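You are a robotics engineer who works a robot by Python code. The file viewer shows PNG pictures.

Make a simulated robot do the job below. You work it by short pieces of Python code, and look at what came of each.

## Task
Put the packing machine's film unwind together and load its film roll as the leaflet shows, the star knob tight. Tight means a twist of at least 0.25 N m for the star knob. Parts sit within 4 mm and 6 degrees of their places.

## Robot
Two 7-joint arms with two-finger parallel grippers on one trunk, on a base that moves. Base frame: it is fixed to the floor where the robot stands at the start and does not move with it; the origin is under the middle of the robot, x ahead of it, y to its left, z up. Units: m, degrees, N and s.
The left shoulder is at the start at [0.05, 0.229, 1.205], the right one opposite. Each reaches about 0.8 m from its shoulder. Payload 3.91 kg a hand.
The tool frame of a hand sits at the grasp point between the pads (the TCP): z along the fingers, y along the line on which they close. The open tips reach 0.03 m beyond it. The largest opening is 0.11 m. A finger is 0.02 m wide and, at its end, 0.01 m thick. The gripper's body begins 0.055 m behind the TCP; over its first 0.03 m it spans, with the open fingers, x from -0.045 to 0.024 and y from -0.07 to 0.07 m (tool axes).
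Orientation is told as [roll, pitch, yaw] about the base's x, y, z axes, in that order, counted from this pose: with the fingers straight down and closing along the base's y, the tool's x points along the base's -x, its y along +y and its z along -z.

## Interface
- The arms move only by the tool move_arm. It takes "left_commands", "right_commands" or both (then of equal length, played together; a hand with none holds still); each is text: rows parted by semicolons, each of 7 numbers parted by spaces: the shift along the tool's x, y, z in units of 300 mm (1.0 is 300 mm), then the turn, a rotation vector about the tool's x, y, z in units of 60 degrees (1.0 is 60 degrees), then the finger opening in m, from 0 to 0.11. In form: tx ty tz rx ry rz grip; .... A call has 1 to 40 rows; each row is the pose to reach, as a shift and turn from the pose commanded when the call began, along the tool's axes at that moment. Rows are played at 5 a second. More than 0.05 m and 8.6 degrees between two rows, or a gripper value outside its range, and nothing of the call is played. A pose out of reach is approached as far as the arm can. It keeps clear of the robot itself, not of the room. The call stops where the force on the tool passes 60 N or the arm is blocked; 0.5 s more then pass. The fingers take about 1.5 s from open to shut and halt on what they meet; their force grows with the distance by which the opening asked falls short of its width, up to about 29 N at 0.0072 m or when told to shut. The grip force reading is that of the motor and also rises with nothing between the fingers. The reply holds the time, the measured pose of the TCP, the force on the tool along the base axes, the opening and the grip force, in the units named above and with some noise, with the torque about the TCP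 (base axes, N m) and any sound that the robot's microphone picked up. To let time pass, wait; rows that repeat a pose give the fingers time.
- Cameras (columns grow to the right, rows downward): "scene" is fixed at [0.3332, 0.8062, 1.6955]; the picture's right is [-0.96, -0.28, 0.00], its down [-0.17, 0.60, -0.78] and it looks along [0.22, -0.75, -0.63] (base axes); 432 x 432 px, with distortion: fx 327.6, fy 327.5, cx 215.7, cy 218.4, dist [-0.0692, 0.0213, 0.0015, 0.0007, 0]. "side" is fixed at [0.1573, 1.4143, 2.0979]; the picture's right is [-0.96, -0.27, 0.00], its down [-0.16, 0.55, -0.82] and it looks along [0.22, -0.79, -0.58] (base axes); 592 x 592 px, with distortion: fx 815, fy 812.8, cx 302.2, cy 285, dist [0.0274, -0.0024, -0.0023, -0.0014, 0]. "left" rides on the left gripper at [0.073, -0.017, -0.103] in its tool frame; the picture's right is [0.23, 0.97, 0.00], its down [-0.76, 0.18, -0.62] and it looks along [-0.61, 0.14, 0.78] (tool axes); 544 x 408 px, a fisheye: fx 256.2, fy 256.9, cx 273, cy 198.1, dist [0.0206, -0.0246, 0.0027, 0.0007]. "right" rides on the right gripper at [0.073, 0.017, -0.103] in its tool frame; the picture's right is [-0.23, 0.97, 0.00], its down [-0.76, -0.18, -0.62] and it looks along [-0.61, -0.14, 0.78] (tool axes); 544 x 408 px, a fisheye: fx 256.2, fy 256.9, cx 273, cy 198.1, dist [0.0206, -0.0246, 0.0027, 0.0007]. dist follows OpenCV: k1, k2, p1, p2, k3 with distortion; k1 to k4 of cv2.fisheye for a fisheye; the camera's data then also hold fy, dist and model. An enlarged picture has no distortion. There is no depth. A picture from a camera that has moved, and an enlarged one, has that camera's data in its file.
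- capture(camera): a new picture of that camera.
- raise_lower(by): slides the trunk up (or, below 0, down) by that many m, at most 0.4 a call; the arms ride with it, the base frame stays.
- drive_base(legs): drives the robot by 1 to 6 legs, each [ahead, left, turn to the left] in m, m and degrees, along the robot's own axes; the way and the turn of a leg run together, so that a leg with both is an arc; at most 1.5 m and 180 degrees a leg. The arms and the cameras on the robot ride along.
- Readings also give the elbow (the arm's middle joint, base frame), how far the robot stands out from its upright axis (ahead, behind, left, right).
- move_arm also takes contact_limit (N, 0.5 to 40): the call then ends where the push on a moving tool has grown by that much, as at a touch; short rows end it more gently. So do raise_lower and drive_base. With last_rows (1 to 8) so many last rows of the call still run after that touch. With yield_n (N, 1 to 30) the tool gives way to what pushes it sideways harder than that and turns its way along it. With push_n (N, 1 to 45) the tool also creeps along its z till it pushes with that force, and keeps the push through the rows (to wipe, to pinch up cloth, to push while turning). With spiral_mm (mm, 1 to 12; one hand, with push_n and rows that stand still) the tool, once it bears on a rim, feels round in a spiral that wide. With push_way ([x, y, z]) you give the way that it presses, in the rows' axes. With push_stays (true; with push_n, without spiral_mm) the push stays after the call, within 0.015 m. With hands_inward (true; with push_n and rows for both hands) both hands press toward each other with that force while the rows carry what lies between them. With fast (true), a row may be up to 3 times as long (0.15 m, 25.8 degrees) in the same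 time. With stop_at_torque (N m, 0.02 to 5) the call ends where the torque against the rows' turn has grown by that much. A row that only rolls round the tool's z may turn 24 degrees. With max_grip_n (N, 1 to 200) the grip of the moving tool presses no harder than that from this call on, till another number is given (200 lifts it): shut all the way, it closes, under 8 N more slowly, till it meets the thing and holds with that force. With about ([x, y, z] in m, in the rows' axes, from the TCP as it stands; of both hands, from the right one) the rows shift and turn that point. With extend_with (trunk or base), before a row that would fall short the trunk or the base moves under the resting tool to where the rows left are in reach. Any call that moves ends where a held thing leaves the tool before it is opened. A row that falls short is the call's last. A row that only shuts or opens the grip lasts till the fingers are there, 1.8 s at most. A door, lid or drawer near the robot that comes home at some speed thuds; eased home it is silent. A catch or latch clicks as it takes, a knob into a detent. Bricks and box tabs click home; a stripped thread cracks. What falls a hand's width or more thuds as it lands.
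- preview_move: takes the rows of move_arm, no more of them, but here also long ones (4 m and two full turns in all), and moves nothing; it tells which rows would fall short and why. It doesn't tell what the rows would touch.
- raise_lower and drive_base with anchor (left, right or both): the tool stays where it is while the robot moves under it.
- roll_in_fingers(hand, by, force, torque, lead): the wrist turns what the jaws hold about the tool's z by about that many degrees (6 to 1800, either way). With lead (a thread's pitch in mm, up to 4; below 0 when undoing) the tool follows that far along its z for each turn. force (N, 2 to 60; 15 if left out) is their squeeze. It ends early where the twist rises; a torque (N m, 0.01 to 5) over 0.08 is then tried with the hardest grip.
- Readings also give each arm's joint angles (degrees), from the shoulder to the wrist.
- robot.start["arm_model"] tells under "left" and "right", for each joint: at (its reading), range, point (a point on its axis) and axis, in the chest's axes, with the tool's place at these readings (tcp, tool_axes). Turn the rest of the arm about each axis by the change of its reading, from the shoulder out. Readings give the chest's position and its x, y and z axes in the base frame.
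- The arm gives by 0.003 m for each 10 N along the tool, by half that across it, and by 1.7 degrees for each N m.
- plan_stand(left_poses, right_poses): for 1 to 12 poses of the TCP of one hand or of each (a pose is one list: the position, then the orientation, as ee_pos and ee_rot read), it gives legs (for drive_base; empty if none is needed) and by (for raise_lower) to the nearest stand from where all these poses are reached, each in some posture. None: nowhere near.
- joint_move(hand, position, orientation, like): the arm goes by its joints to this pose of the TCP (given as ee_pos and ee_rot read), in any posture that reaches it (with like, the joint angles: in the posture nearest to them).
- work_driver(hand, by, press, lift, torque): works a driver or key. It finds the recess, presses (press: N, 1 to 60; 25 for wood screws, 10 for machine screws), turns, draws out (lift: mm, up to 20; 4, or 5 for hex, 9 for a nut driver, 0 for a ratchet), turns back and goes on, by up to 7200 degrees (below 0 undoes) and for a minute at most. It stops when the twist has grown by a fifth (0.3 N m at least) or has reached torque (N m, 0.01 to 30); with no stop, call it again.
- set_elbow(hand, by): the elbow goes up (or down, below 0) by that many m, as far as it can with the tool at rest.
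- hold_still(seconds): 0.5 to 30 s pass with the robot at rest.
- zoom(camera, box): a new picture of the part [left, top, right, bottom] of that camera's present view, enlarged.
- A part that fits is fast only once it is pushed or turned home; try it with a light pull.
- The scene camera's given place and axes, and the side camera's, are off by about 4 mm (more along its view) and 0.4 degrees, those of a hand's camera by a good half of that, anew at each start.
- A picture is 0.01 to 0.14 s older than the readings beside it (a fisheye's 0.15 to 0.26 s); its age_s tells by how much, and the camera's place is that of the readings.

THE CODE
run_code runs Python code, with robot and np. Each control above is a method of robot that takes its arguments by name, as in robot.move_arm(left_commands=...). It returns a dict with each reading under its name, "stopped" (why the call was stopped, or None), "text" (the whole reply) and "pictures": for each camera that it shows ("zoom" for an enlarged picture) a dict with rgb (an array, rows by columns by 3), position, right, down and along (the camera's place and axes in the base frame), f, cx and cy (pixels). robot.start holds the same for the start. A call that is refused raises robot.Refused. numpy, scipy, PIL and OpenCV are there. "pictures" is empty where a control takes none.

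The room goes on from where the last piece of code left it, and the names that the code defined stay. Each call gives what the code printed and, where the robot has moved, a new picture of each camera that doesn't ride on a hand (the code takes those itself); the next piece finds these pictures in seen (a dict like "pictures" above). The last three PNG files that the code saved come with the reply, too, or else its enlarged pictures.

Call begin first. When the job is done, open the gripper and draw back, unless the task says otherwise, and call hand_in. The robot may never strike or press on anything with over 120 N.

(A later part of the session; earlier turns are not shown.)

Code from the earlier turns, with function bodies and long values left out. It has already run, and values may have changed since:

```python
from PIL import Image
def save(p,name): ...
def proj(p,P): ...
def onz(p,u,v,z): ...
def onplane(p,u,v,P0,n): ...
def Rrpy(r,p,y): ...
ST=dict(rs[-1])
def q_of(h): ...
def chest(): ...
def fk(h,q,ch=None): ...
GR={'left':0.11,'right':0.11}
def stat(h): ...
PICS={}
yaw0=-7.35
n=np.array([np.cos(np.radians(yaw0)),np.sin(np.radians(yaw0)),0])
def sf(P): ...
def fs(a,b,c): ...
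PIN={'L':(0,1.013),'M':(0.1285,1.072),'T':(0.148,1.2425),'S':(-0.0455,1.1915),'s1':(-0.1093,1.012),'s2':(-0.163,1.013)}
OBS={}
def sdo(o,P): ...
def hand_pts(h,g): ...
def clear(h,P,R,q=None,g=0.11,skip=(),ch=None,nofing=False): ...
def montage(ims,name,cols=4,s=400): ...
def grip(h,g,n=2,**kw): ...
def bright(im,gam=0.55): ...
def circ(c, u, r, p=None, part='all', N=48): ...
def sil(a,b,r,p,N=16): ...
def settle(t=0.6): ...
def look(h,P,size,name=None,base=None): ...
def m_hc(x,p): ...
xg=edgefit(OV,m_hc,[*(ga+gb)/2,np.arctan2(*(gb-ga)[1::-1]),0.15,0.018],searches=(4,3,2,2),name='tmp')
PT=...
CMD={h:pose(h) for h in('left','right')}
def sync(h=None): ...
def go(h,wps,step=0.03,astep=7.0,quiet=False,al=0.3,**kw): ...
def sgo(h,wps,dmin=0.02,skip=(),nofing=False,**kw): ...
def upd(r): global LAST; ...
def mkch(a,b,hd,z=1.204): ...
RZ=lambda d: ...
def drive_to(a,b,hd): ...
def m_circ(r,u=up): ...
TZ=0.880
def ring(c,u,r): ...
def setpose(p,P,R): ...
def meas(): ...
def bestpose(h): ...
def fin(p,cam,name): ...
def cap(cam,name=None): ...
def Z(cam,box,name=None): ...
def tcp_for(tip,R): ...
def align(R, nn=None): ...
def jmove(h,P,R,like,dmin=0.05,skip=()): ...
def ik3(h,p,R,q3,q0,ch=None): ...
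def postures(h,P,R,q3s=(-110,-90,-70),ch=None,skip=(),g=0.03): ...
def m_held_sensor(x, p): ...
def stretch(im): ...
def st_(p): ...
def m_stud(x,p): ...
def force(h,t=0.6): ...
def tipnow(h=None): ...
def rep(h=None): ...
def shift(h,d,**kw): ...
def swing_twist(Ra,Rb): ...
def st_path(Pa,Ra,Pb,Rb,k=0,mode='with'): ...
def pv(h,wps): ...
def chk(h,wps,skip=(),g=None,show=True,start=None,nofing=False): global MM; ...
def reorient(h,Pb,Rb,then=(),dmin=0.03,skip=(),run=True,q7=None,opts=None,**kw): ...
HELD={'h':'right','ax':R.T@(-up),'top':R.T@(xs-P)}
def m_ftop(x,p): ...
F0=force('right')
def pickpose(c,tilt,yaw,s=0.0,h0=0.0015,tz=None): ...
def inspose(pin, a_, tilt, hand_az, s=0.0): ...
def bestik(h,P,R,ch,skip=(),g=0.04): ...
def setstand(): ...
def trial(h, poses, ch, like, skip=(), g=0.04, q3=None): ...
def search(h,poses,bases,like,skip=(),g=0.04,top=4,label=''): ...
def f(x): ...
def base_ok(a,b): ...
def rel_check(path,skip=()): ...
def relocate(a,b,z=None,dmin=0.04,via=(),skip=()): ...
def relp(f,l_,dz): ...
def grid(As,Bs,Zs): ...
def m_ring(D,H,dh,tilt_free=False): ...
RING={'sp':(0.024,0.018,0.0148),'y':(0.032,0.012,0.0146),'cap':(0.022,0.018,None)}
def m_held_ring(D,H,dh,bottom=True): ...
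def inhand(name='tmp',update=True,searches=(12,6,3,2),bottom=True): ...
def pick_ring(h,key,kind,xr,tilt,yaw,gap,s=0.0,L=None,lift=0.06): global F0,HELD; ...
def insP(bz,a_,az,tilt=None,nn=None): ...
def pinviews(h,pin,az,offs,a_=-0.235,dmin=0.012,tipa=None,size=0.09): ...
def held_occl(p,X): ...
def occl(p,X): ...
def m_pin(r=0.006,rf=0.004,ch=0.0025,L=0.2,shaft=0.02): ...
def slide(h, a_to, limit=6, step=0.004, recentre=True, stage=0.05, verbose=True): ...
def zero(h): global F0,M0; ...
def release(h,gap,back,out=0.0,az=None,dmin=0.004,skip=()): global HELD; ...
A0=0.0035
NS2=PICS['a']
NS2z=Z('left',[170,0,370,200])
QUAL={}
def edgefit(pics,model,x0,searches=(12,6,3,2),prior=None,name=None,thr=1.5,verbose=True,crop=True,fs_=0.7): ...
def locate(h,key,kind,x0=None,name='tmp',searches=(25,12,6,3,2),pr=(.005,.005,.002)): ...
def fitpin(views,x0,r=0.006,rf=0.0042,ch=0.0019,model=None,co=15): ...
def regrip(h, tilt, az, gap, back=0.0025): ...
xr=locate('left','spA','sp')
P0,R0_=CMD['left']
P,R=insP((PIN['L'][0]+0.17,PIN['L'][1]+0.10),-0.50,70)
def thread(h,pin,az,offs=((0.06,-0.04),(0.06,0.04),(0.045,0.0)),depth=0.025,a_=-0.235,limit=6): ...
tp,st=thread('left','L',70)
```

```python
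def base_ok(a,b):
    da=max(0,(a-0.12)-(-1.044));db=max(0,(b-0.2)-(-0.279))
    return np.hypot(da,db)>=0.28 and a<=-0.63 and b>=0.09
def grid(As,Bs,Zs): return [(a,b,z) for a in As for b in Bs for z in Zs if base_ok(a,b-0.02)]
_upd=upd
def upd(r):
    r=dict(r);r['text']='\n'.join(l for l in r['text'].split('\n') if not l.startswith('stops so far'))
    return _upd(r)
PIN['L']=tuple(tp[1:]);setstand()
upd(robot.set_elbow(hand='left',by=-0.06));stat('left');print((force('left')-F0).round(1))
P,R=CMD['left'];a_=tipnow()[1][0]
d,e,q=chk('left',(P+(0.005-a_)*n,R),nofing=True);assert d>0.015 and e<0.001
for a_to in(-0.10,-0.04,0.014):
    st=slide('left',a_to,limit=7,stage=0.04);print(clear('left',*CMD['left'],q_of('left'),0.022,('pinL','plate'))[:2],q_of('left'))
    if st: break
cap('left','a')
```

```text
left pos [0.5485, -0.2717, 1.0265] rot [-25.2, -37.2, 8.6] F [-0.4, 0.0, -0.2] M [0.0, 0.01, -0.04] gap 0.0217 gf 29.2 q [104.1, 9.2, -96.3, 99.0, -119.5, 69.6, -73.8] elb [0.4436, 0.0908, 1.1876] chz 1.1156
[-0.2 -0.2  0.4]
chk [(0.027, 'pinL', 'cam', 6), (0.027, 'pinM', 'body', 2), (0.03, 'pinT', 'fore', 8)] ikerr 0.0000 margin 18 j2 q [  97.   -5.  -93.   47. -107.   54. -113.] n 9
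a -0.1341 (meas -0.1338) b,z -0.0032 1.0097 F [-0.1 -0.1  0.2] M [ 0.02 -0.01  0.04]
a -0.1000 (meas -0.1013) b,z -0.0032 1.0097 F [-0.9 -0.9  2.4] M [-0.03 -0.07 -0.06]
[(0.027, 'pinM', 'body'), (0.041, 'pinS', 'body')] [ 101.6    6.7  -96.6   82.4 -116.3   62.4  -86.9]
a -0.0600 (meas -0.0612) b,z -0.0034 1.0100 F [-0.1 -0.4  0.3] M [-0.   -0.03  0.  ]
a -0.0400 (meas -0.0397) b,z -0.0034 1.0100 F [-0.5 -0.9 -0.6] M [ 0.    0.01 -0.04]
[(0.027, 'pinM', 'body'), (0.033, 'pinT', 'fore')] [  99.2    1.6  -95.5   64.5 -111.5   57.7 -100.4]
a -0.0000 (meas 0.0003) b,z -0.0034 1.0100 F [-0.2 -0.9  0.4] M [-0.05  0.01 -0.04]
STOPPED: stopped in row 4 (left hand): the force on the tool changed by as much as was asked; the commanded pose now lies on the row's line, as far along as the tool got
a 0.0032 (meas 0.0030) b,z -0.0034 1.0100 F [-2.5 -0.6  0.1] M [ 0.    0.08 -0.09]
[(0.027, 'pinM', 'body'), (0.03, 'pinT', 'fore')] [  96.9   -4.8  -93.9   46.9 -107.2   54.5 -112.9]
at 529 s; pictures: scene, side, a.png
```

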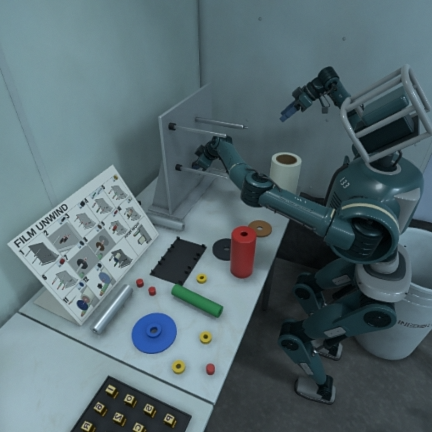

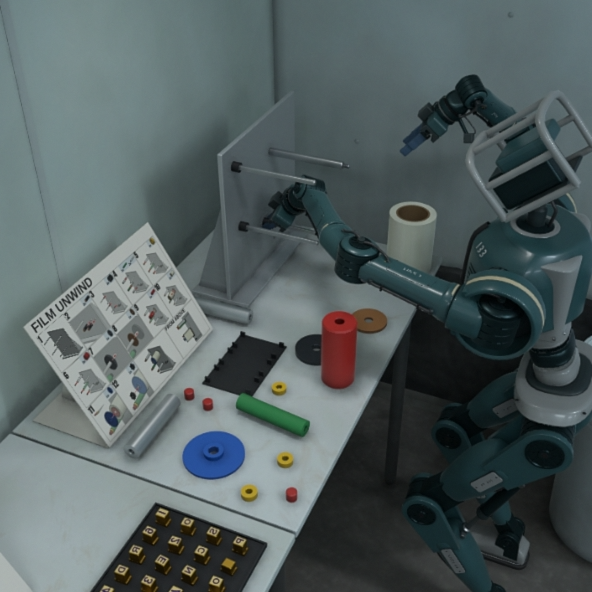

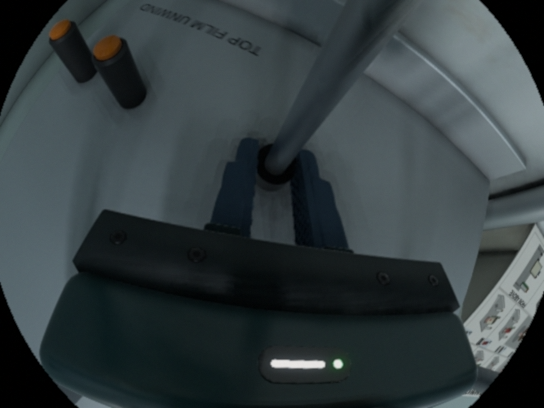

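```python
release('left',0.04,0.25)
OBS['spL']=('cyl',fs(A0-0.018,*PIN['L']),fs(A0,*PIN['L']),0.012)
P,R=CMD['left'];sgo('left',(fs(-0.29,0.10,1.14),R))
sb=cap('side');ims=[look('side',fs(-0.01,*PIN[k]),0.08,base=sb) for k in 'TML']
montage([bright(i['rgb'],0.7) for i in ims],'s',3,400)
# the roller beside the stand
xs2=edgefit([NS2z],m_hc,[*fs(0.007,0.247,TZ+0.018),np.radians(yaw0),0.16,0.018],searches=(15,3,2),prior=[.004,.004,.0005,.03,.0005,.0003],name='tmp');print(sf(xs2[:3]),np.degrees(xs2[3]),xs2[4:])
for nm,uv in{'base FL':(329,97),'leaf BR':(203,29),'leaf bottom':(44,28)}.items(): print(nm,sf(onz(NS2,*uv,TZ+(0.01 if 'base' in nm else 0.002))))
print('plate edge',sf(onplane(NS2,341,44,fs(A0,0,0),n)),sf(onplane(NS2,345,2,fs(A0,0,0),n)))
```

```text
chk [(0.014, 'pinL', 'finger', 0), (0.027, 'pinM', 'body', 0), (0.03, 'pinT', 'fore', 0)] ikerr 0.0000 margin 21 j2 q [ 106.    8.  -95.  112. -121.   77.  -62.] n 13
left pos [0.4757, -0.2649, 1.0235] rot [-25.1, -37.3, 8.7] F [-0.6, -0.6, -0.3] M [0.04, 0.02, 0.04] gap 0.0402 gf 0.1 q [106.1, 8.4, -95.4, 112.0, -120.8, 77.1, -61.9] elb [0.4433, 0.0872, 1.1993] chz 1.1157
chk [(0.056, 'pinL', 'finger', 0), (0.069, 'film', 'body', 0), (0.069, 'pinM', 'finger', 5)] ikerr 0.0000 margin 23 j4 q [ 117.   28.  -83.  121. -102.   82.  -75.] n 8
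left pos [0.4749, -0.1653, 1.1413] rot [-25.2, -37.3, 8.5] F [-0.4, 0.6, 0.1] M [-0.03, 0.0, 0.02] gap 0.0402 gf 0.1 q [116.6, 27.8, -82.7, 120.3, -101.9, 82.0, -75.9] elb [0.4103, 0.193, 1.2437] chz 1.1157
fit n,medres [(41, 53, 0.45)]
[0.0051 0.2512 0.8979] -7.136139911471697 [0.16   0.0176]
base FL [-0.0438  0.198   0.89  ]
leaf BR [-0.0046  0.3124  0.882 ]
leaf bottom [0.0007 0.5073 0.882 ]
plate edge [0.0035 0.1979 0.8967] [0.0035 0.2166 0.9532]
at 535 s; pictures: scene, side, s.png, tmp.png
```

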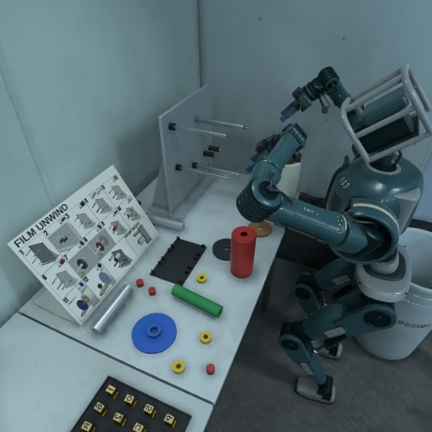

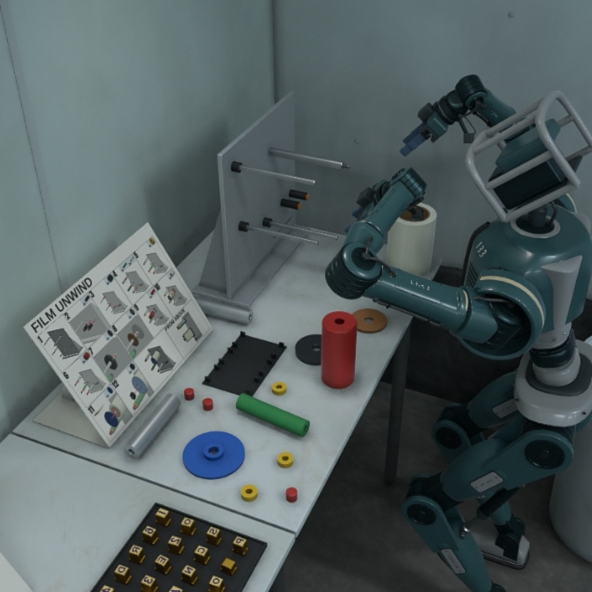

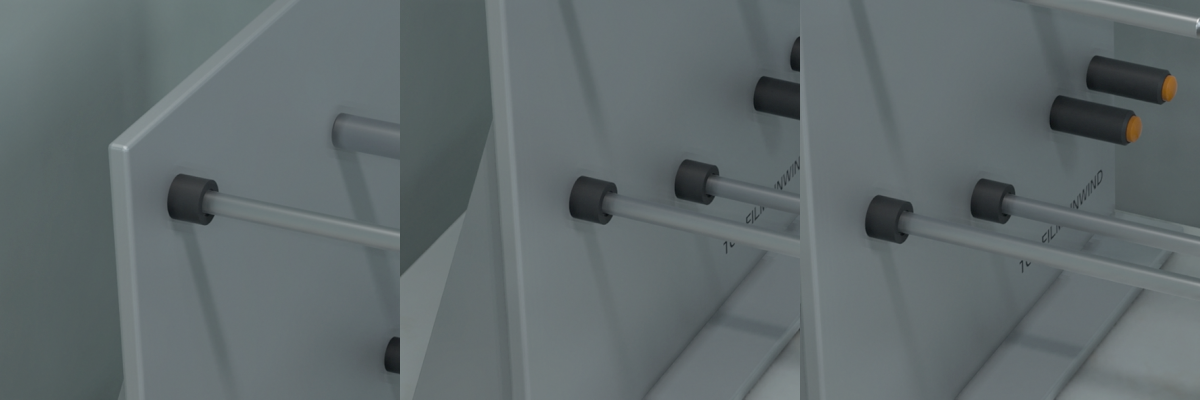

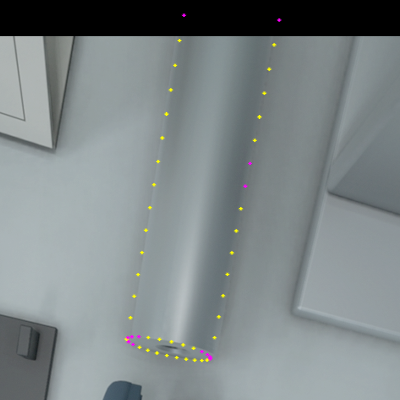

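```python
ROL={'silver2':(fs(0.005,0.251,TZ+0.018),-7.2),'green':(np.array([xg[0],xg[1],TZ+0.018]),np.degrees(xg[3])),'silver1':(fs(-0.056,0.652,TZ+0.018),yaw0-88)}
def rollpose(c,yaw,psi,back=0.012,dz=0.0):
    R=Rrpy(0,-psi,yaw);u=np.array([np.cos(np.radians(yaw)),np.sin(np.radians(yaw)),0])
    zg=0.03-(0.016-0.01*np.sin(np.radians(psi)))/np.cos(np.radians(psi))
    return np.array(c)-back*u-zg*R[:,2]+[0,0,dz],R
OBS['silver2']=('cyl',ROL['silver2'][0]-0.08*n,ROL['silver2'][0]+0.08*n,0.018)
for psi in(40,30):
    P,R=rollpose(*ROL['silver2'],psi,0.018)
    search('left',[(P+[0,0,0.06]-0.05*n,R),(P+[0,0,0.03],R),(P,R)],grid((-0.64,-0.68,),(0.13,0.2),(1.15,1.25)),[90,30,-95,80,-110,60,-110],('silver2','table'),g=0.05,top=3,label='s2 %d'%psi)
for psi in(40,):
    P,R=rollpose(*ROL['green'],psi)
    search('left',[(P+[0,0,0.08],R),(P,R)],grid((-0.78,-0.86),(0.2,0.3),(1.1,1.2)),[90,50,-95,110,-110,60,-110],('green','table'),g=0.055,top=2,label='green %d'%psi)
for psi,yw in((40,yaw0-88),(30,yaw0-88),(30,yaw0+92)):
    P,R=rollpose(ROL['silver1'][0],yw,psi)
    search('left',[(P+[0,0,0.06]-0.03*n,R),(P,R)],grid((-0.64,-0.68),(0.35,0.45,0.55),(1.1,1.2)),[90,30,-95,70,-80,60,-160 if yw<0 else -40],('silver1','table'),g=0.055,top=2,label='s1 %d %d'%(psi,yw))
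```

```text
s2 40 (-0.64, 0.13, 1.15) ((0.017, 'sbase', 'finger'), 'm 30 j5 q6 63', array([  89.,   35.,  -95.,  103., -131.,   72., -103.]), array([  83.,   30.,  -97.,   88., -134.,   63., -107.]))
s2 40 (-0.64, 0.2, 1.15) ((0.017, 'sbase', 'finger'), 'm 30 j5 q6 66', array([  89.,   23.,  -95.,   97., -131.,   76.,  -99.]), array([  83.,   18.,  -98.,   82., -134.,   66., -103.]))
s2 40 (-0.68, 0.2, 1.15) ((0.017, 'sbase', 'finger'), 'm 31 j3 q6 61', array([  89.,   20.,  -95.,   87., -129.,   71., -105.]), array([  83.,   14.,  -97.,   70., -131.,   61., -110.]))
s2 30 (-0.64, 0.13, 1.15) ((0.018, 'sbase', 'finger'), 'm 31 j3 q6 65', array([  92.,   33.,  -95.,   96., -116.,   74., -111.]), array([  86.,   27.,  -97.,   81., -119.,   65., -117.]))
s2 30 (-0.64, 0.13, 1.25) ((0.018, 'sbase', 'finger'), 'm 32 j3 q6 57', array([  79.,   31.,  -95.,   92., -129.,   68., -109.]), array([  74.,   23.,  -96.,   73., -129.,   57., -116.]))
s2 30 (-0.64, 0.2, 1.15) ((0.018, 'sbase', 'finger'), 'm 31 j3 q6 67', array([  92.,   21.,  -95.,   90., -117.,   76., -106.]), array([  86.,   16.,  -97.,   74., -119.,   67., -113.]))
green 40 (-0.86, 0.3, 1.1) ((0.043, 'y0', 'finger'), 'm 29 j3 q6 56', array([  99.,   54.,  -95.,  105., -114.,   63., -130.]), array([  91.,   54.,  -99.,  105., -124.,   56., -124.]))
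green 40 (-0.86, 0.3, 1.2) ((0.043, 'y0', 'finger'), 'm 26 j5 q6 48', array([  85.,   54.,  -95.,  104., -128.,   55., -124.]), array([  76.,   51.,  -98.,   99., -138.,   48., -118.]))
s1 30 84 (-0.68, 0.35, 1.2) ((0.009, 'leaf', 'finger'), 'm 15 j6 q6 91', array([  86.,   24.,  -95.,   58., -114.,  100.,  -54.]), array([  80.,   14.,  -96.,   36., -116.,   91.,  -62.]))
s1 30 84 (-0.64, 0.35, 1.2) ((0.009, 'leaf', 'finger'), 'm 12 j6 q6 95', array([  86.,   31.,  -95.,   73., -113.,  103.,  -47.]), array([  80.,   24.,  -97.,   58., -115.,   95.,  -51.]))
at 535 s; pictures: none, as the robot has not moved
```

```python
def relocate(a,b,z=None,dmin=0.04,via=(),skip=()):
    c=sf(chest()[0]);z=c[2] if z is None else z
    path=[]
    if z>c[2]+0.01: path.append((c[0],c[1],z))
    zz=max(z,c[2])
    path+= [(*v,zz) for v in via]+[(a,b,zz)]
    if z<c[2]-0.01: path.append((a,b,z))
    w=rel_check(path,skip);print('drive check',w)
    if w[0]<dmin: raise RuntimeError('drive not clear')
    def ck():
        sync()
        if LAST['stopped']: raise RuntimeError('base stopped')
    if z>c[2]+0.01: upd(robot.raise_lower(by=float(min(z-c[2],ST['trunk travel left (down, up)'][1]))));ck()
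    if np.hypot(a-c[0],b-c[1])>0.012 or via:
        cp,cR=chest();h0=np.degrees(np.arctan2(cR[1,0],cR[0,0]));legs=[];cur=cp.copy()
        if abs(yaw0-h0)>1.0: legs.append([0.,0.,float(yaw0-h0)]);h0=yaw0
        for v in list(via)+[(a,b)]:
            d=RZ(h0).T@(fs(*v,cp[2])-cur);cur=fs(*v,cp[2]);legs.append([float(d[0]),float(d[1]),0.])
        upd(robot.drive_base(legs=legs));ck()
    if z<c[2]-0.01: upd(robot.raise_lower(by=float(z-c[2])));ck()
    sync();cp,cR=chest();print('base',sf(cp),np.degrees(np.arctan2(cR[1,0],cR[0,0])).round(2))
relocate(-0.69,0.2,1.15,dmin=0.03)
P,R=rollpose(*ROL['silver2'],40,0.018);GR['left']=0.052
reorient('left',fs(-0.22,0.25,1.16),R,then=[(P+[0,0,0.11]-0.07*n,R),(P+[0,0,0.06]-0.04*n,R)],q7=-100,dmin=0.02)
def loc_roller(h,key,size=0.17,co=15,stretch_=True):
    c,yw=ROL[key];settle();z=look(h,c,size)
    x=edgefit([st_(z) if stretch_ else z],m_hc,[*c,np.radians(yw),0.16,0.018],searches=(co,3,2),prior=[.004,.004,.0004,.03,.0002,.0001],name='tmp')
    print(key,sf(x[:3]),'yaw %.2f L %.4f r %.4f'%(np.degrees(x[3]),x[4],x[5]));return x
x=loc_roller('left','silver2');cap('left','a')
```

```text
drive check (0.076, 'pinM', 'finger', 'left')
base [-0.6884  0.1986  1.149 ] -7.43
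0 with ok 0.035 0.0 [51. 41. 23. 26. 42. 27. 69.] [  96.   18. -105.   82. -122.   64. -103.]
left pos [0.713, -0.0439, 0.9713] rot [0.2, -40.0, -7.3] F [0.7, -0.9, -0.1] M [0.08, 0.0, -0.01] gap 0.0523 gf 0.1 q [95.7, 18.2, -104.2, 82.7, -122.7, 64.3, -103.4] elb [0.4752, 0.2438, 1.1734] chz 1.1491
fit n,medres [(57, 88, 0.23)]
silver2 [0.0046 0.2503 0.8981] yaw -6.86 L 0.1600 r 0.0177
at 541 s; pictures: scene, side, tmp.png, a.png
```

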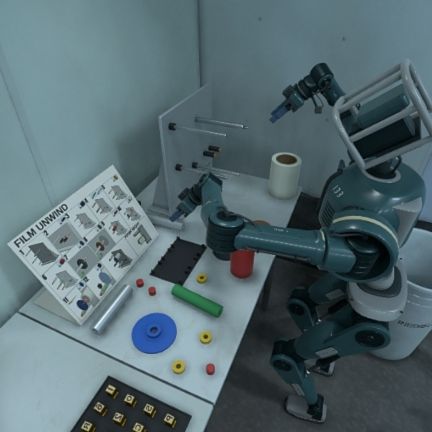

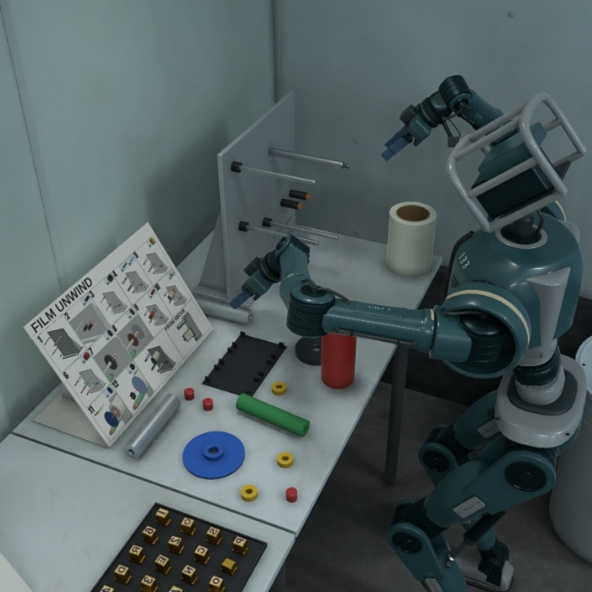

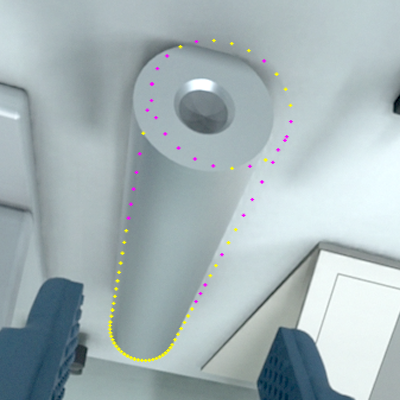

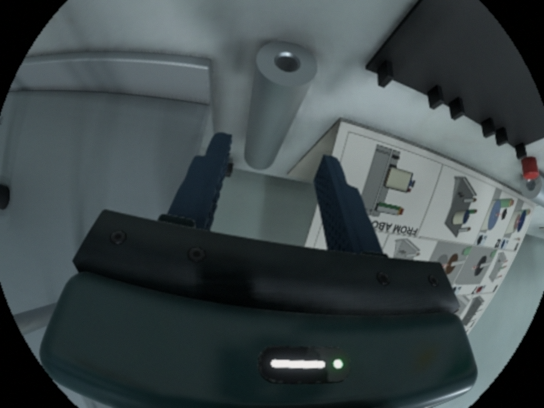

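```python
ze=Z('left',[240,20,332,112]);save(stretch(ze['rgb']),'b.png')
u0=np.array([np.cos(np.radians(-6)),np.sin(np.radians(-6)),0])
c0=onplane(PICS['a'],287,63,fs(-0.075,0,0),n);print(sf(c0))
xe=edgefit([st_(ze)],lambda x,p:[circ(np.array(x[:3]),u0,x[3],N=64),circ(np.array(x[:3]),u0,x[4],N=32)],[*c0,0.018,0.0075],searches=(10,3,2),prior=[.003,.003,.003,.0001,.001],name='tmp');print(sf(xe[:3]),xe[3:])
```

```text
[-0.075   0.2453  0.9011]
fit n,medres [(75, 96, 0.48)]
[-0.0728  0.2456  0.898 ] [0.018  0.0077]
at 541 s; pictures: b.png, tmp.png
```

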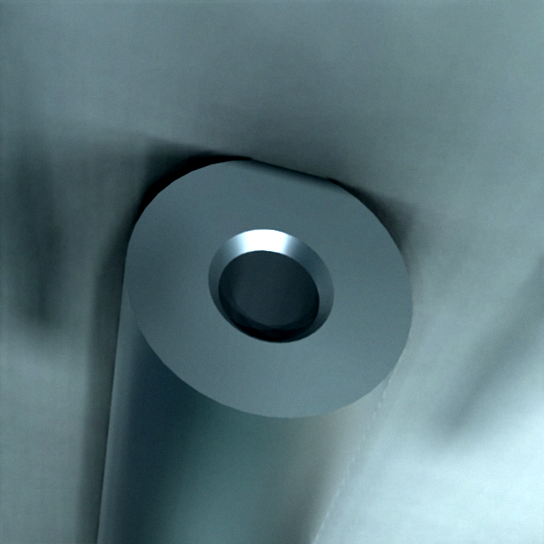

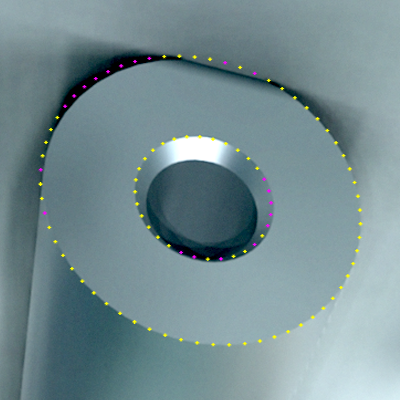

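```python
def m_rol(x,p):
    c=np.array(x[:3]);u=np.array([np.cos(x[3]),np.sin(x[3]),0]);a=c-u*0.08;b=c+u*0.08
    if (p['position']-c)@u>0: a,b,u=b,a,-u
    return [sil(a,b,0.018,p,16),circ(a,u,0.018,N=40),circ(a,u,0.0076,N=32),circ(b,u,0.018,p,'near',32)]
def loc_roller(h,key,size=0.13,co=8):
    c,yw=ROL[key];settle();u=np.array([np.cos(np.radians(yw)),np.sin(np.radians(yw)),0]);b=cap(h)
    uv=proj(b,[c-0.08*u,c+0.08*u]);m=uv.mean(0);s=max(np.abs(uv[0]-uv[1]).max()+0.05/np.linalg.norm(c-0.08*u-b['position'])*256,100)
    m[1]=max(m[1],s/2);z=Z(h,[m[0]-s/2,m[1]-s/2,m[0]+s/2,m[1]+s/2])
    x=edgefit([st_(z)],m_rol,[*c,np.radians(yw)],searches=(co,3,2),prior=[.004,.004,.001,.03],name='tmp')
    print(key,sf(x[:3]),'yaw %.2f'%np.degrees(x[3]));ROL[key]=(x[:3].copy(),np.degrees(x[3]));return x
ROL['silver2']=(fs(0.006,0.2483,0.8975),-5.4)
x=loc_roller('left','silver2');Image.open('tmp.png').save('tmp2.png')
P,R=rollpose(*ROL['silver2'],40,0.018)
sgo('left',[(P+[0,0,0.04]-0.02*n,R),(P+[0,0,0.008],R)],dmin=0.008,skip=('silver2','table'),step=0.01,al=0)
x=loc_roller('left','silver2')
```

```text
fit n,medres [(119, 120, 0.26)]
silver2 [0.0087 0.2486 0.8966] yaw -5.37
chk [(0.014, 'sbase', 'finger', 3), (0.015, 'plate', 'finger', 3), (0.028, 'leaf', 'finger', 3)] ikerr 0.0000 margin 22 j3 q [  89.   11. -106.   65. -124.   57. -108.] n 4
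left pos [0.7588, -0.0539, 0.9202] rot [0.3, -39.9, -5.7] F [-0.2, -0.4, 0.3] M [-0.03, 0.0, 0.02] gap 0.0523 gf 0.0 q [89.0, 10.8, -105.5, 65.0, -123.3, 57.1, -108.1] elb [0.4784, 0.2, 1.1392] chz 1.149
fit n,medres [(118, 120, 0.2)]
silver2 [0.0065 0.2493 0.8962] yaw -5.15
at 544 s; pictures: scene, side, tmp2.png, tmp.png
```

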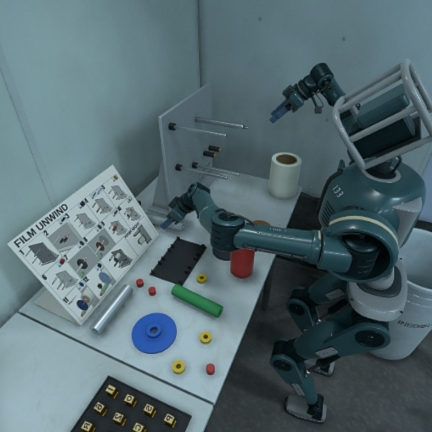

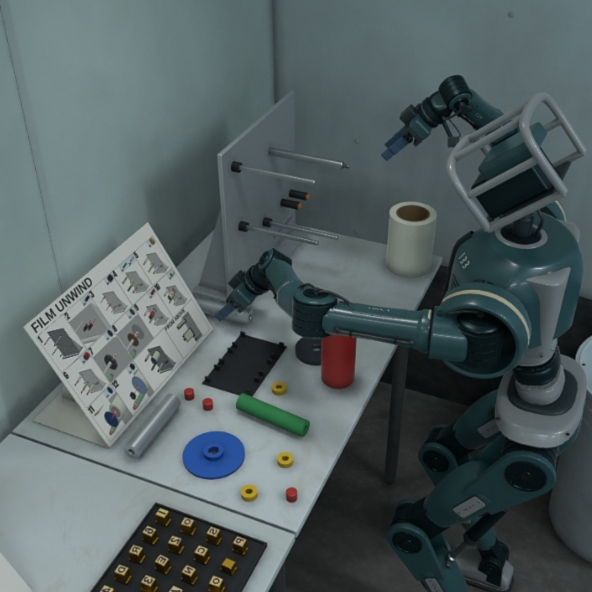

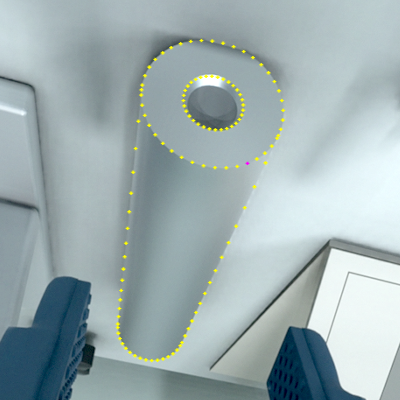

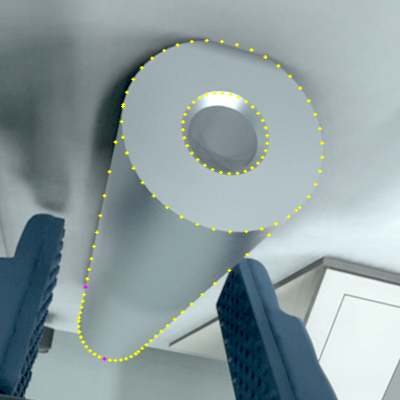

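```python
RING['rol']=(0.036,0.16,0.0152)
def m_held_long(D,L,dh,top_ch=0.0):
    def m(x,p):
        P,R=p['tcp'],p['R'];a0=HELD['ax'];e1=np.array([0,1.,0]);e2=np.cross(e1,a0)
        u=a0+x[3]*e1+x[4]*e2;u=R@u/np.linalg.norm(u);a=P+R@x[:3];b=a+L*u
        return [sil(a,b,D/2,p,20),circ(a,u,D/2,N=40),circ(a,u,dh/2,N=32),circ(b,u,D/2,p,'near',40)]
    return m
def inhand_long(name='tmp2',co=8,update=True):
    h=HELD['h'];D,L,dh=RING[HELD['kind']];settle();b=cap(h);P,R=b['tcp'],b['R']
    X=np.vstack([circ(P+R@HELD['top'],R@HELD['ax'],D/2,N=12)[0],circ(P+R@HELD['tip'],R@HELD['ax'],D/2,N=12)[0]]);uv=proj(b,X)
    m=(uv.max(0)+uv.min(0))/2;s=np.ptp(uv,axis=0).max()+24;m[1]=max(m[1],s/2);z=Z(h,[m[0]-s/2,m[1]-s/2,m[0]+s/2,m[1]+s/2])
    x=edgefit([st_(z)],m_held_long(D,L,dh),[*HELD['top'],0,0],searches=(co,3,2),prior=[.003,.003,.003,.03,.03],name=name)
    a0=HELD['ax'];e1=np.array([0,1.,0]);u=a0+x[3]*e1+x[4]*np.cross(e1,a0);u/=np.linalg.norm(u);tip=x[:3]+L*u
    print('in hand: top',x[:3],'tip',tip,'tip moved mm',((tip-HELD['tip'])*1000).round(1),'turn deg',np.degrees(x[3:]).round(2))
    if update and QUAL['frac']>0.65: HELD.update(top=x[:3].copy(),tip=tip,ax=u)
    return x
def grab_roller(h,key,psi,back):
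    global HELD,F0
    c,yw=ROL[key];P,R=rollpose(c,yw,psi,back,dz=0.0015)
    go(h,(P,R),step=0.003,al=0,contact_limit=4,quiet=True);zero(h)
    grip(h,0.042,1);grip(h,0.0,4);print('F',(force(h)-F0).round(1));stat(h)
    P,R=CMD[h];u=np.array([np.cos(np.radians(yw)),np.sin(np.radians(yw)),0])
    HELD={'h':h,'kind':'rol','L':0.16,'ax':R.T@u,'top':R.T@(c-0.08*u-P),'tip':R.T@(c+0.08*u-P)}
    OBS.pop(key,None);shift(h,[0,0,0.02],step=0.005);print('weight',(force(h)-F0).round(2),np.array(ST[h+'_moment'])-M0)
    inhand_long()
grab_roller('left','silver2',40,0.018)
P,R=CMD['left'];sgo('left',[(P+[0,0,0.04]-0.04*n,R),(P+[0,0,0.12]-0.12*n,R)],dmin=0.01,step=0.015)
inhand_long('tmp')
```

```text
F [-0.1  0.2  0.4]
left pos [0.757, -0.0524, 0.9116] rot [0.2, -39.9, -5.3] F [0.5, -0.5, -0.2] M [-0.03, -0.15, 0.0] gap 0.0344 gf 28.4 q [88.3, 10.8, -105.9, 65.4, -124.3, 57.0, -106.6] elb [0.4768, 0.2045, 1.1344] chz 1.149
weight [-0.35  0.09 -2.12] [0.0075 0.0375 0.03  ]
fit n,medres [(106, 120, 0.18)]
in hand: top [ 0.0479 -0.0002 -0.0215] tip [-0.0747 -0.0002  0.0813] tip moved mm [-0.6 -0.2 -0.4] turn deg [ 0.02 -0.  ]
chk [(0.036, 'table', 'finger', 0), (0.041, 'pinM', 'body', 4), (0.042, 'plate', 'body', 0)] ikerr 0.0000 margin 23 j3 q [ 105.   23. -100.  101. -117.   78.  -95.] n 9
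left pos [0.6373, -0.0377, 1.0501] rot [0.2, -39.8, -5.2] F [0.0, 0.0, -1.3] M [-0.01, 0.06, 0.02] gap 0.0344 gf 28.8 q [105.8, 22.6, -100.4, 100.9, -116.4, 77.7, -94.6] elb [0.4641, 0.2654, 1.2264] chz 1.1492
fit n,medres [(98, 121, 0.16)]
in hand: top [ 0.0478 -0.0002 -0.0214] tip [-0.0748 -0.0001  0.0814] tip moved mm [-0.1  0.1  0.1] turn deg [ 0.01 -0.02]
at 556 s; pictures: scene, side, tmp2.png, tmp.png
```

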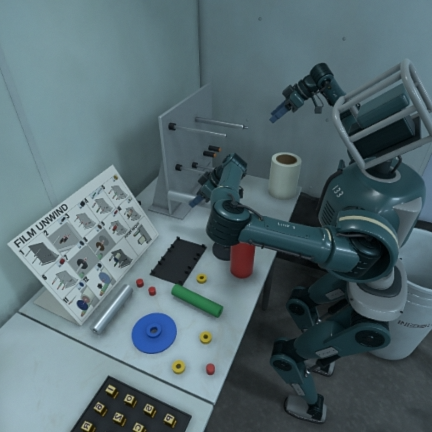

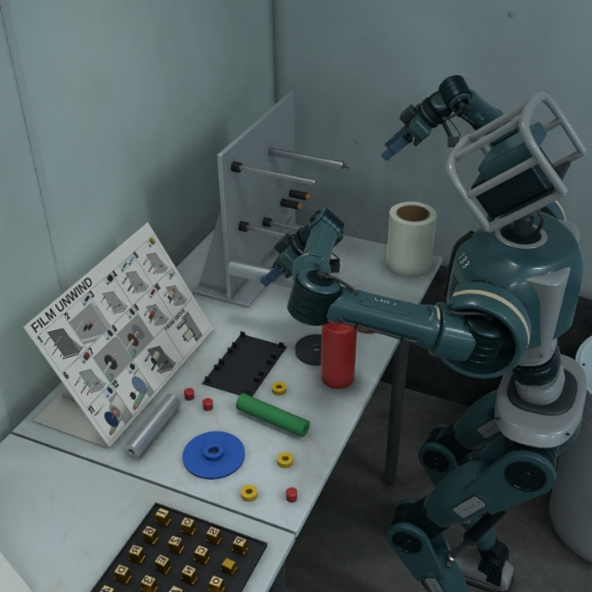

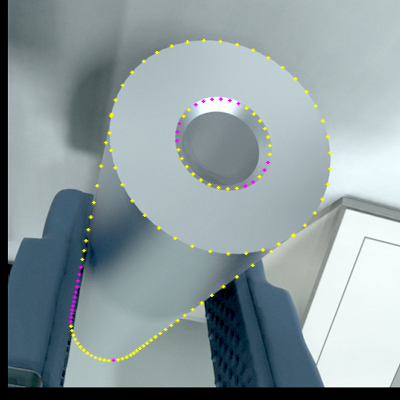

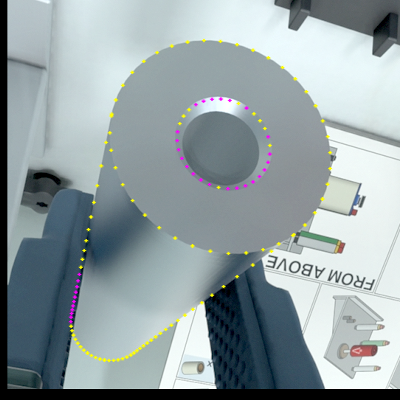

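```python
HSKIP=set()
def held_pts():
    D=RING[HELD['kind']][0];a_,b_=HELD['top'],HELD['tip'];L=np.linalg.norm(b_-a_);out=[]
    for s in np.linspace(0.002/L,1-0.002/L,max(2,int(L/0.015)+1)):
        out.append(circ(a_+(b_-a_)*s,HELD['ax'],D/2-0.002,N=12 if D<0.05 else 24)[0])
    return np.vstack(out)
NAMES=['finger','body','wrist','cam','fore','upper','held']
def clear(h,P,R,q=None,g=0.11,skip=(),ch=None,nofing=False):
    H=hand_pts(h,g)
    if nofing: H=H[H[:,4]>0]
    X=P+H[:,:3]@R.T;rad=H[:,3];tag=H[:,4]
    if q is not None:
        pts=fk(h,q,ch)[2];s=np.linspace(0,1,12)[:,None]
        X=np.vstack([X,pts[3]+(pts[5]-pts[3])*s,pts[1]+(pts[3]-pts[1])*s]);rad=np.r_[rad,np.linspace(0.062,0.043,12),[0.062]*12];tag=np.r_[tag,[4]*12,[5]*12]
    if HELD.get('h')==h and 'kind' in HELD:
        Y=P+held_pts()@R.T;X=np.vstack([X,Y]);rad=np.r_[rad,[0.002]*len(Y)];tag=np.r_[tag,[6]*len(Y)]
    res=[]
    for k,o in OBS.items():
        if k in skip: continue
        d=sdo(o,X)-rad
        if k in HSKIP: d=np.where(tag==6,9,d)
        i=d.argmin();res.append((round(float(d[i]),3),k,NAMES[int(tag[i])]))
    return sorted(res)
HSKIP={'pinL','spL','plate'}
for az in(70,55):
    search('left',[insP(PIN['L'],-0.24,az),insP(PIN['L'],-0.0145,az)],grid((-0.72,-0.77,-0.82),(0.15,0.19),(1.11,1.17)),[105,20,-92,110,-120,70,-60],(),g=0.05,top=3,label=str(az))
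HSKIP=set()
```

```text
70 (-0.72, 0.15, 1.11) ((0.019, 'pinL', 'finger'), 'm 17 j2 q6 62', array([ 107.,   -5.,  -92.,  109., -119.,   84.,  -54.]), array([ 100.,   -6.,  -94.,   64., -115.,   62.,  -93.]))
70 (-0.72, 0.15, 1.17) ((0.019, 'pinL', 'finger'), 'm 17 j2 q6 62', array([  90.,   -5.,  -92.,  110., -134.,   91.,  -57.]), array([  89.,   -6.,  -90.,   65., -127.,   62.,  -92.]))
70 (-0.72, 0.19, 1.17) ((0.019, 'pinL', 'finger'), 'm 9 j2 q6 61', array([  90.,  -12.,  -92.,  101., -134.,   89.,  -58.]), array([  88.,  -14.,  -90.,   54., -127.,   61.,  -95.]))
55 (-0.72, 0.15, 1.11) ((0.009, 'pinM', 'body'), 'm 24 j2 q6 50', array([ 102.,    2.,  -92.,  117., -132.,   78.,  -43.]), array([  97.,    1.,  -93.,   73., -120.,   50.,  -82.]))
55 (-0.72, 0.15, 1.17) ((0.009, 'pinM', 'body'), 'm 17 j5 q6 51', array([  85.,    2.,  -92.,  117., -147.,   83.,  -49.]), array([  86.,    1.,  -89.,   73., -131.,   51.,  -82.]))
55 (-0.72, 0.19, 1.11) ((0.009, 'pinM', 'body'), 'm 17 j2 q6 50', array([ 102.,   -5.,  -92.,  109., -131.,   77.,  -44.]), array([  96.,   -6.,  -93.,   64., -119.,   50.,  -83.]))
at 556 s; pictures: none, as the robot has not moved
```

```python
P,R=CMD['left'];sgo('left',[(fs(-0.2,0.25,1.14),R),(fs(-0.29,0.25,1.15),R)],dmin=0.02)
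relocate(-0.735,0.155,1.14,dmin=0.02)
sgo('left',[insP((0.16,1.14),-0.24,70),insP((0.06,1.05),-0.24,70)],dmin=0.02)
PV=pinviews('left','L',70,[(0.0,-0.065),(0.0,0.065),(-0.035,0.0)],a_=-0.23,tipa=-0.19,size=0.06)
montage([stretch(z['rgb']) for z in PV],'m',3,400)
tp=fitpin(PV,fs(A0-0.2,*PIN['L']))
```

```text
chk [(0.047, 'pinT', 'body', 5), (0.05, 'pinM', 'body', 0), (0.06, 'plate', 'held', 0)] ikerr 0.0000 margin 21 j6 q [121.  26. -88. 123. -98.  94. -81.] n 11
left pos [0.491, -0.0166, 1.1507] rot [0.2, -39.8, -5.2] F [0.2, -0.3, -1.6] M [0.0, 0.07, -0.02] gap 0.0344 gf 29.1 q [120.1, 25.8, -87.2, 123.1, -97.9, 95.1, -81.5] elb [0.4272, 0.2894, 1.2912] chz 1.1492
drive check (0.085, 'pinS', 'finger', 'right')
base [-0.7351  0.1562  1.1498] -7.34
chk [(0.043, 'pinM', 'held', 5), (0.067, 'pinL', 'held', 9), (0.087, 'pinT', 'held', 2)] ikerr 0.0000 margin 17 j4 q [ 107.    7.  -93.  118. -120.   82.  -56.] n 10
left pos [0.4085, -0.1964, 1.0641] rot [-25.3, -37.2, 8.5] F [0.3, 0.1, -2.5] M [0.02, 0.04, -0.01] gap 0.0344 gf 28.9 q [107.0, 6.0, -92.6, 117.4, -119.7, 82.5, -56.3] elb [0.4145, 0.1378, 1.2383] chz 1.1498
chk [(0.052, 'pinL', 'held', 2), (0.068, 'pinM', 'held', 0), (0.087, 'brown', 'held', 3)] ikerr 0.0000 margin 26 j4 q [ 101.    5. -100.  117. -129.   79.  -53.] n 4
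chk [(0.001, 'film', 'held', 6), (0.032, 'pinL', 'held', 1), (0.096, 'table', 'held', 0)] ikerr 0.0000 margin 7 j2 q [ 103.  -16.  -94.   91. -122.   80.  -60.] n 7
Traceback (most recent call last):
  File "code105", line 5, in <module>
    PV=pinviews('left','L',70,[(0.0,-0.065),(0.0,0.065),(-0.035,0.0)],a_=-0.23,tipa=-0.19,size=0.06)
  File "code84", line 5, in pinviews
    sgo(h,insP((b0+r_*c-t_*s,z0+r_*s+t_*c),a_,az),dmin=dmin,step=0.02,quiet=True,al=0);settle();b=cap(h)
    ~~~^^^^^^^^^^^^^^^^^^^^^^^^^^^^^^^^^^^^^^^^^^^^^^^^^^^^^^^^^^^^^^^^^^^^^^^^^^^^^^^
  File "code35", line 30, in sgo
    if d<dmin or e>0.004: raise RuntimeError('path not clear / not reachable')
                          ^^^^^^^^^^^^^^^^^^^^^^^^^^^^^^^^^^^^^^^^^^^^^^^^^^^^
RuntimeError: path not clear / not reachable
at 563 s; pictures: scene, side, 843_zoom.png
```

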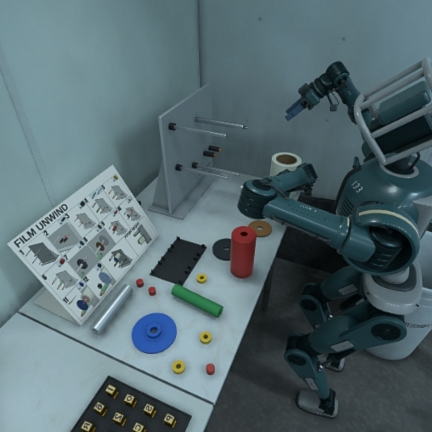

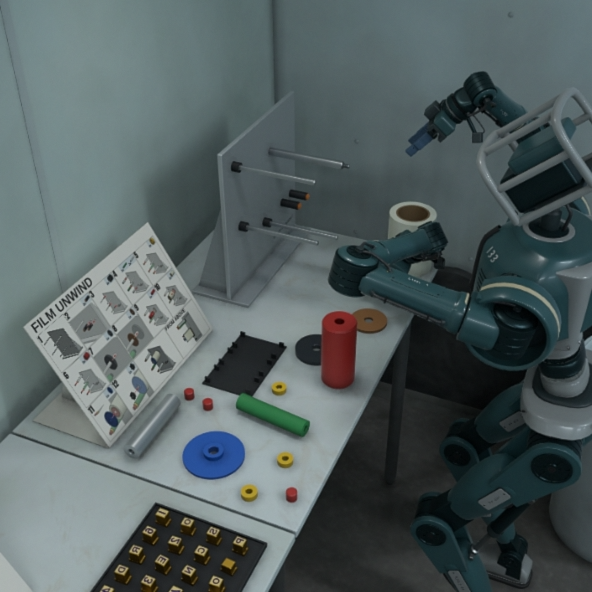

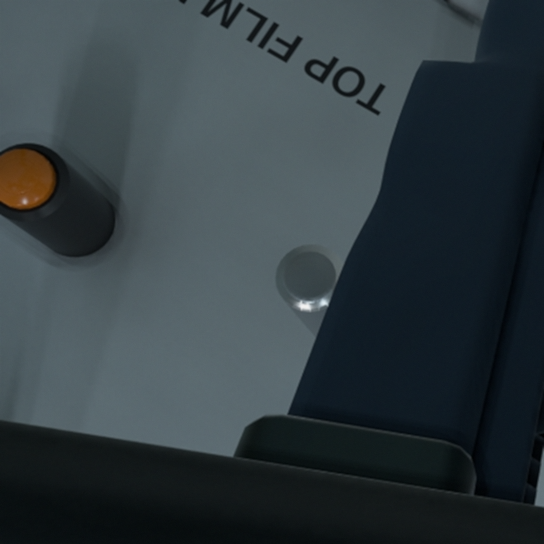

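```python
PV=pinviews('left','L',70,[(0.01,-0.085),(-0.045,0.0),(-0.03,0.0)],a_=-0.228,tipa=-0.19,size=0.06)
montage([stretch(z['rgb']) for z in PV],'m',3,400)
tp=fitpin(PV,fs(A0-0.2,*PIN['L']))
```

```text
chk [(0.06, 'pinL', 'held', 0), (0.076, 'pinM', 'held', 1), (0.085, 'brown', 'held', 0)] ikerr 0.0000 margin 23 j4 q [ 101.   10. -101.  121. -130.   79.  -53.] n 2
chk [(0.023, 'film', 'body', 5), (0.034, 'pinL', 'held', 3), (0.07, 'table', 'held', 5)] ikerr 0.0000 margin 14 j2 q [  98.   -9. -101.  102. -130.   78.  -53.] n 6
chk [(0.03, 'film', 'body', 0), (0.031, 'pinL', 'held', 0), (0.084, 'table', 'held', 0)] ikerr 0.0000 margin 16 j2 q [  99.   -7. -100.  103. -128.   79.  -54.] n 1
  view [-0.1992  0.0006  1.0093] frac 0.99 res 0.31
  view [-0.1965 -0.0032  1.0097] frac 0.00 res 9.00
  view [-0.1967  0.0008  1.0098] frac 1.00 res 0.07
tip [-0.198   0.0006  1.0096] spread mm [[-0.3, -0.5], [0.2, 0.2]]
at 568 s; pictures: scene, side, m.png, tmp.png
```

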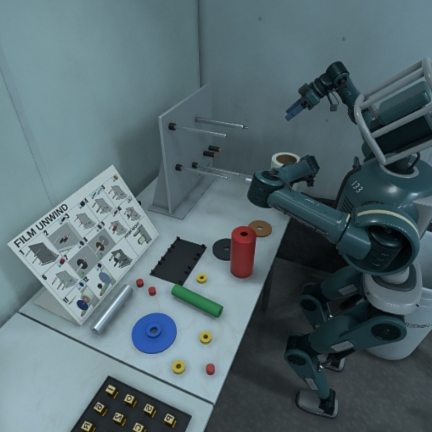

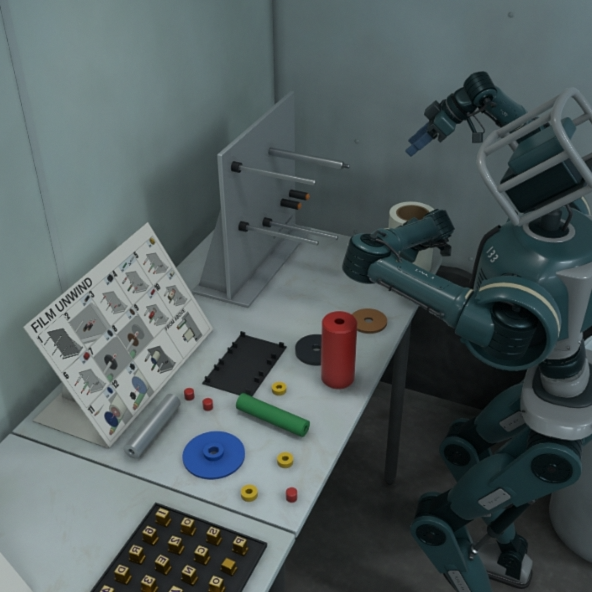

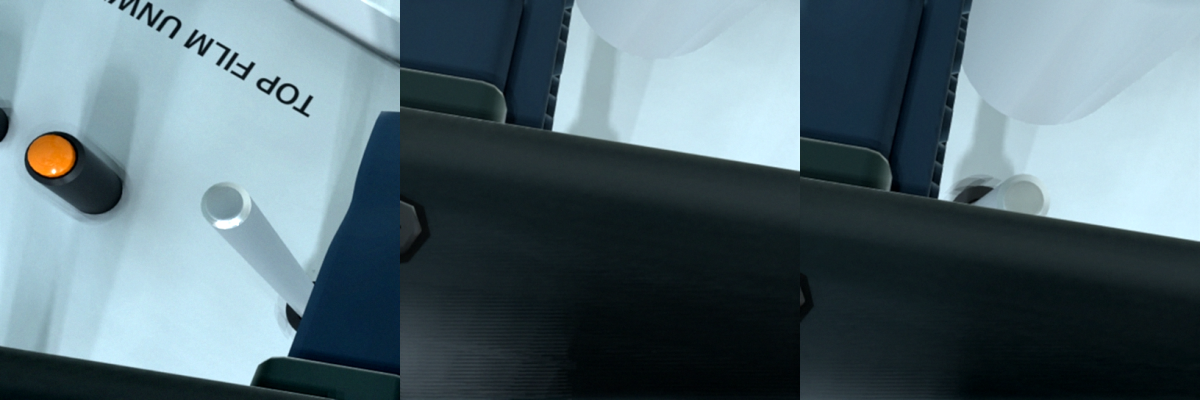

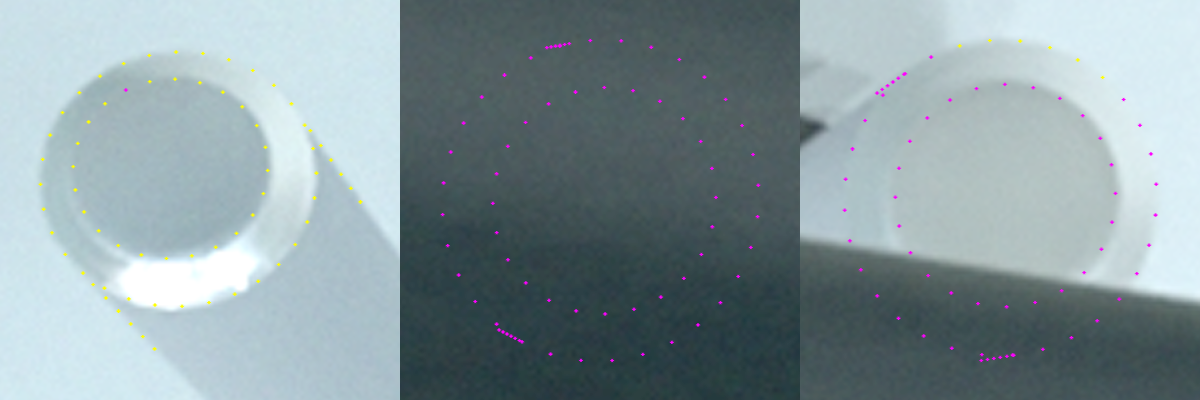

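```python
inhand_long()
def roller_on(h,pin,az,tp):
    global HSKIP
    sgo(h,[insP(tp[1:],tp[0]-0.025,az),insP(tp[1:],tp[0]-0.008,az)],dmin=0.004,step=0.01,al=0,quiet=True)
    PIN[pin]=tuple(tp[1:]);setstand()
    HSKIP={'pin'+pin,'sp'+pin,'plate'};d,e,q=chk(h,insP(tp[1:],A0-0.018,az),nofing=True);HSKIP=set();assert d>0.012 and e<0.001
    zero(h);st=slide(h,tp[0]+0.02,step=0.002,stage=0.035)
    if not st: st=slide(h,A0-0.008,limit=8,stage=0.035)
    return st
roller_on('left','L',70,tp);cap('left','a')
```

```text
fit n,medres [(95, 120, 0.15)]
in hand: top [ 0.0478 -0.0002 -0.0215] tip [-0.0748 -0.0001  0.0814] tip moved mm [ 0. -0. -0.] turn deg [0.02 0.01]
chk [(0.009, 'pinL', 'held', 2), (0.041, 'film', 'body', 0), (0.098, 'table', 'held', 0)] ikerr 0.0000 margin 17 j2 q [ 101.   -3.  -97.  103. -125.   78.  -59.] n 3
chk [(0.023, 'pinM', 'body', 8), (0.037, 'pinL', 'body', 8), (0.045, 'pinS', 'body', 8)] ikerr 0.0000 margin 15 j2 q [  96.   -8.  -97.   60. -117.   57.  -94.] n 10
a -0.1780 (meas -0.1779) b,z 0.0006 1.0096 F [ 0.3 -0.9 -0.4] M [ 0.03  0.04 -0.05]
a -0.1430 (meas -0.1436) b,z 0.0006 1.0096 F [ 0.  -0.7  0. ] M [-0.03 -0.01 -0.04]
a -0.1080 (meas -0.1084) b,z 0.0006 1.0096 F [-1.2 -2.9  1.2] M [-0.03 -0.01 -0.1 ]
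a -0.0730 (meas -0.0727) b,z 0.0001 1.0098 F [-0.6 -2.6  1.4] M [-0.02  0.05  0.04]
a -0.0380 (meas -0.0370) b,z -0.0002 1.0100 F [ 0.1 -0.8  1.5] M [-0.   -0.01  0.01]
STOPPED: stopped in row 9 (left hand): the force on the tool changed by as much as was asked; the commanded pose now lies on the row's line, as far along as the tool got
a -0.0142 (meas -0.0142) b,z -0.0004 1.0102 F [-1.9  0.1 -0.2] M [ 0.04  0.08 -0.02]
at 591 s; pictures: scene, side, tmp2.png, a.png
```

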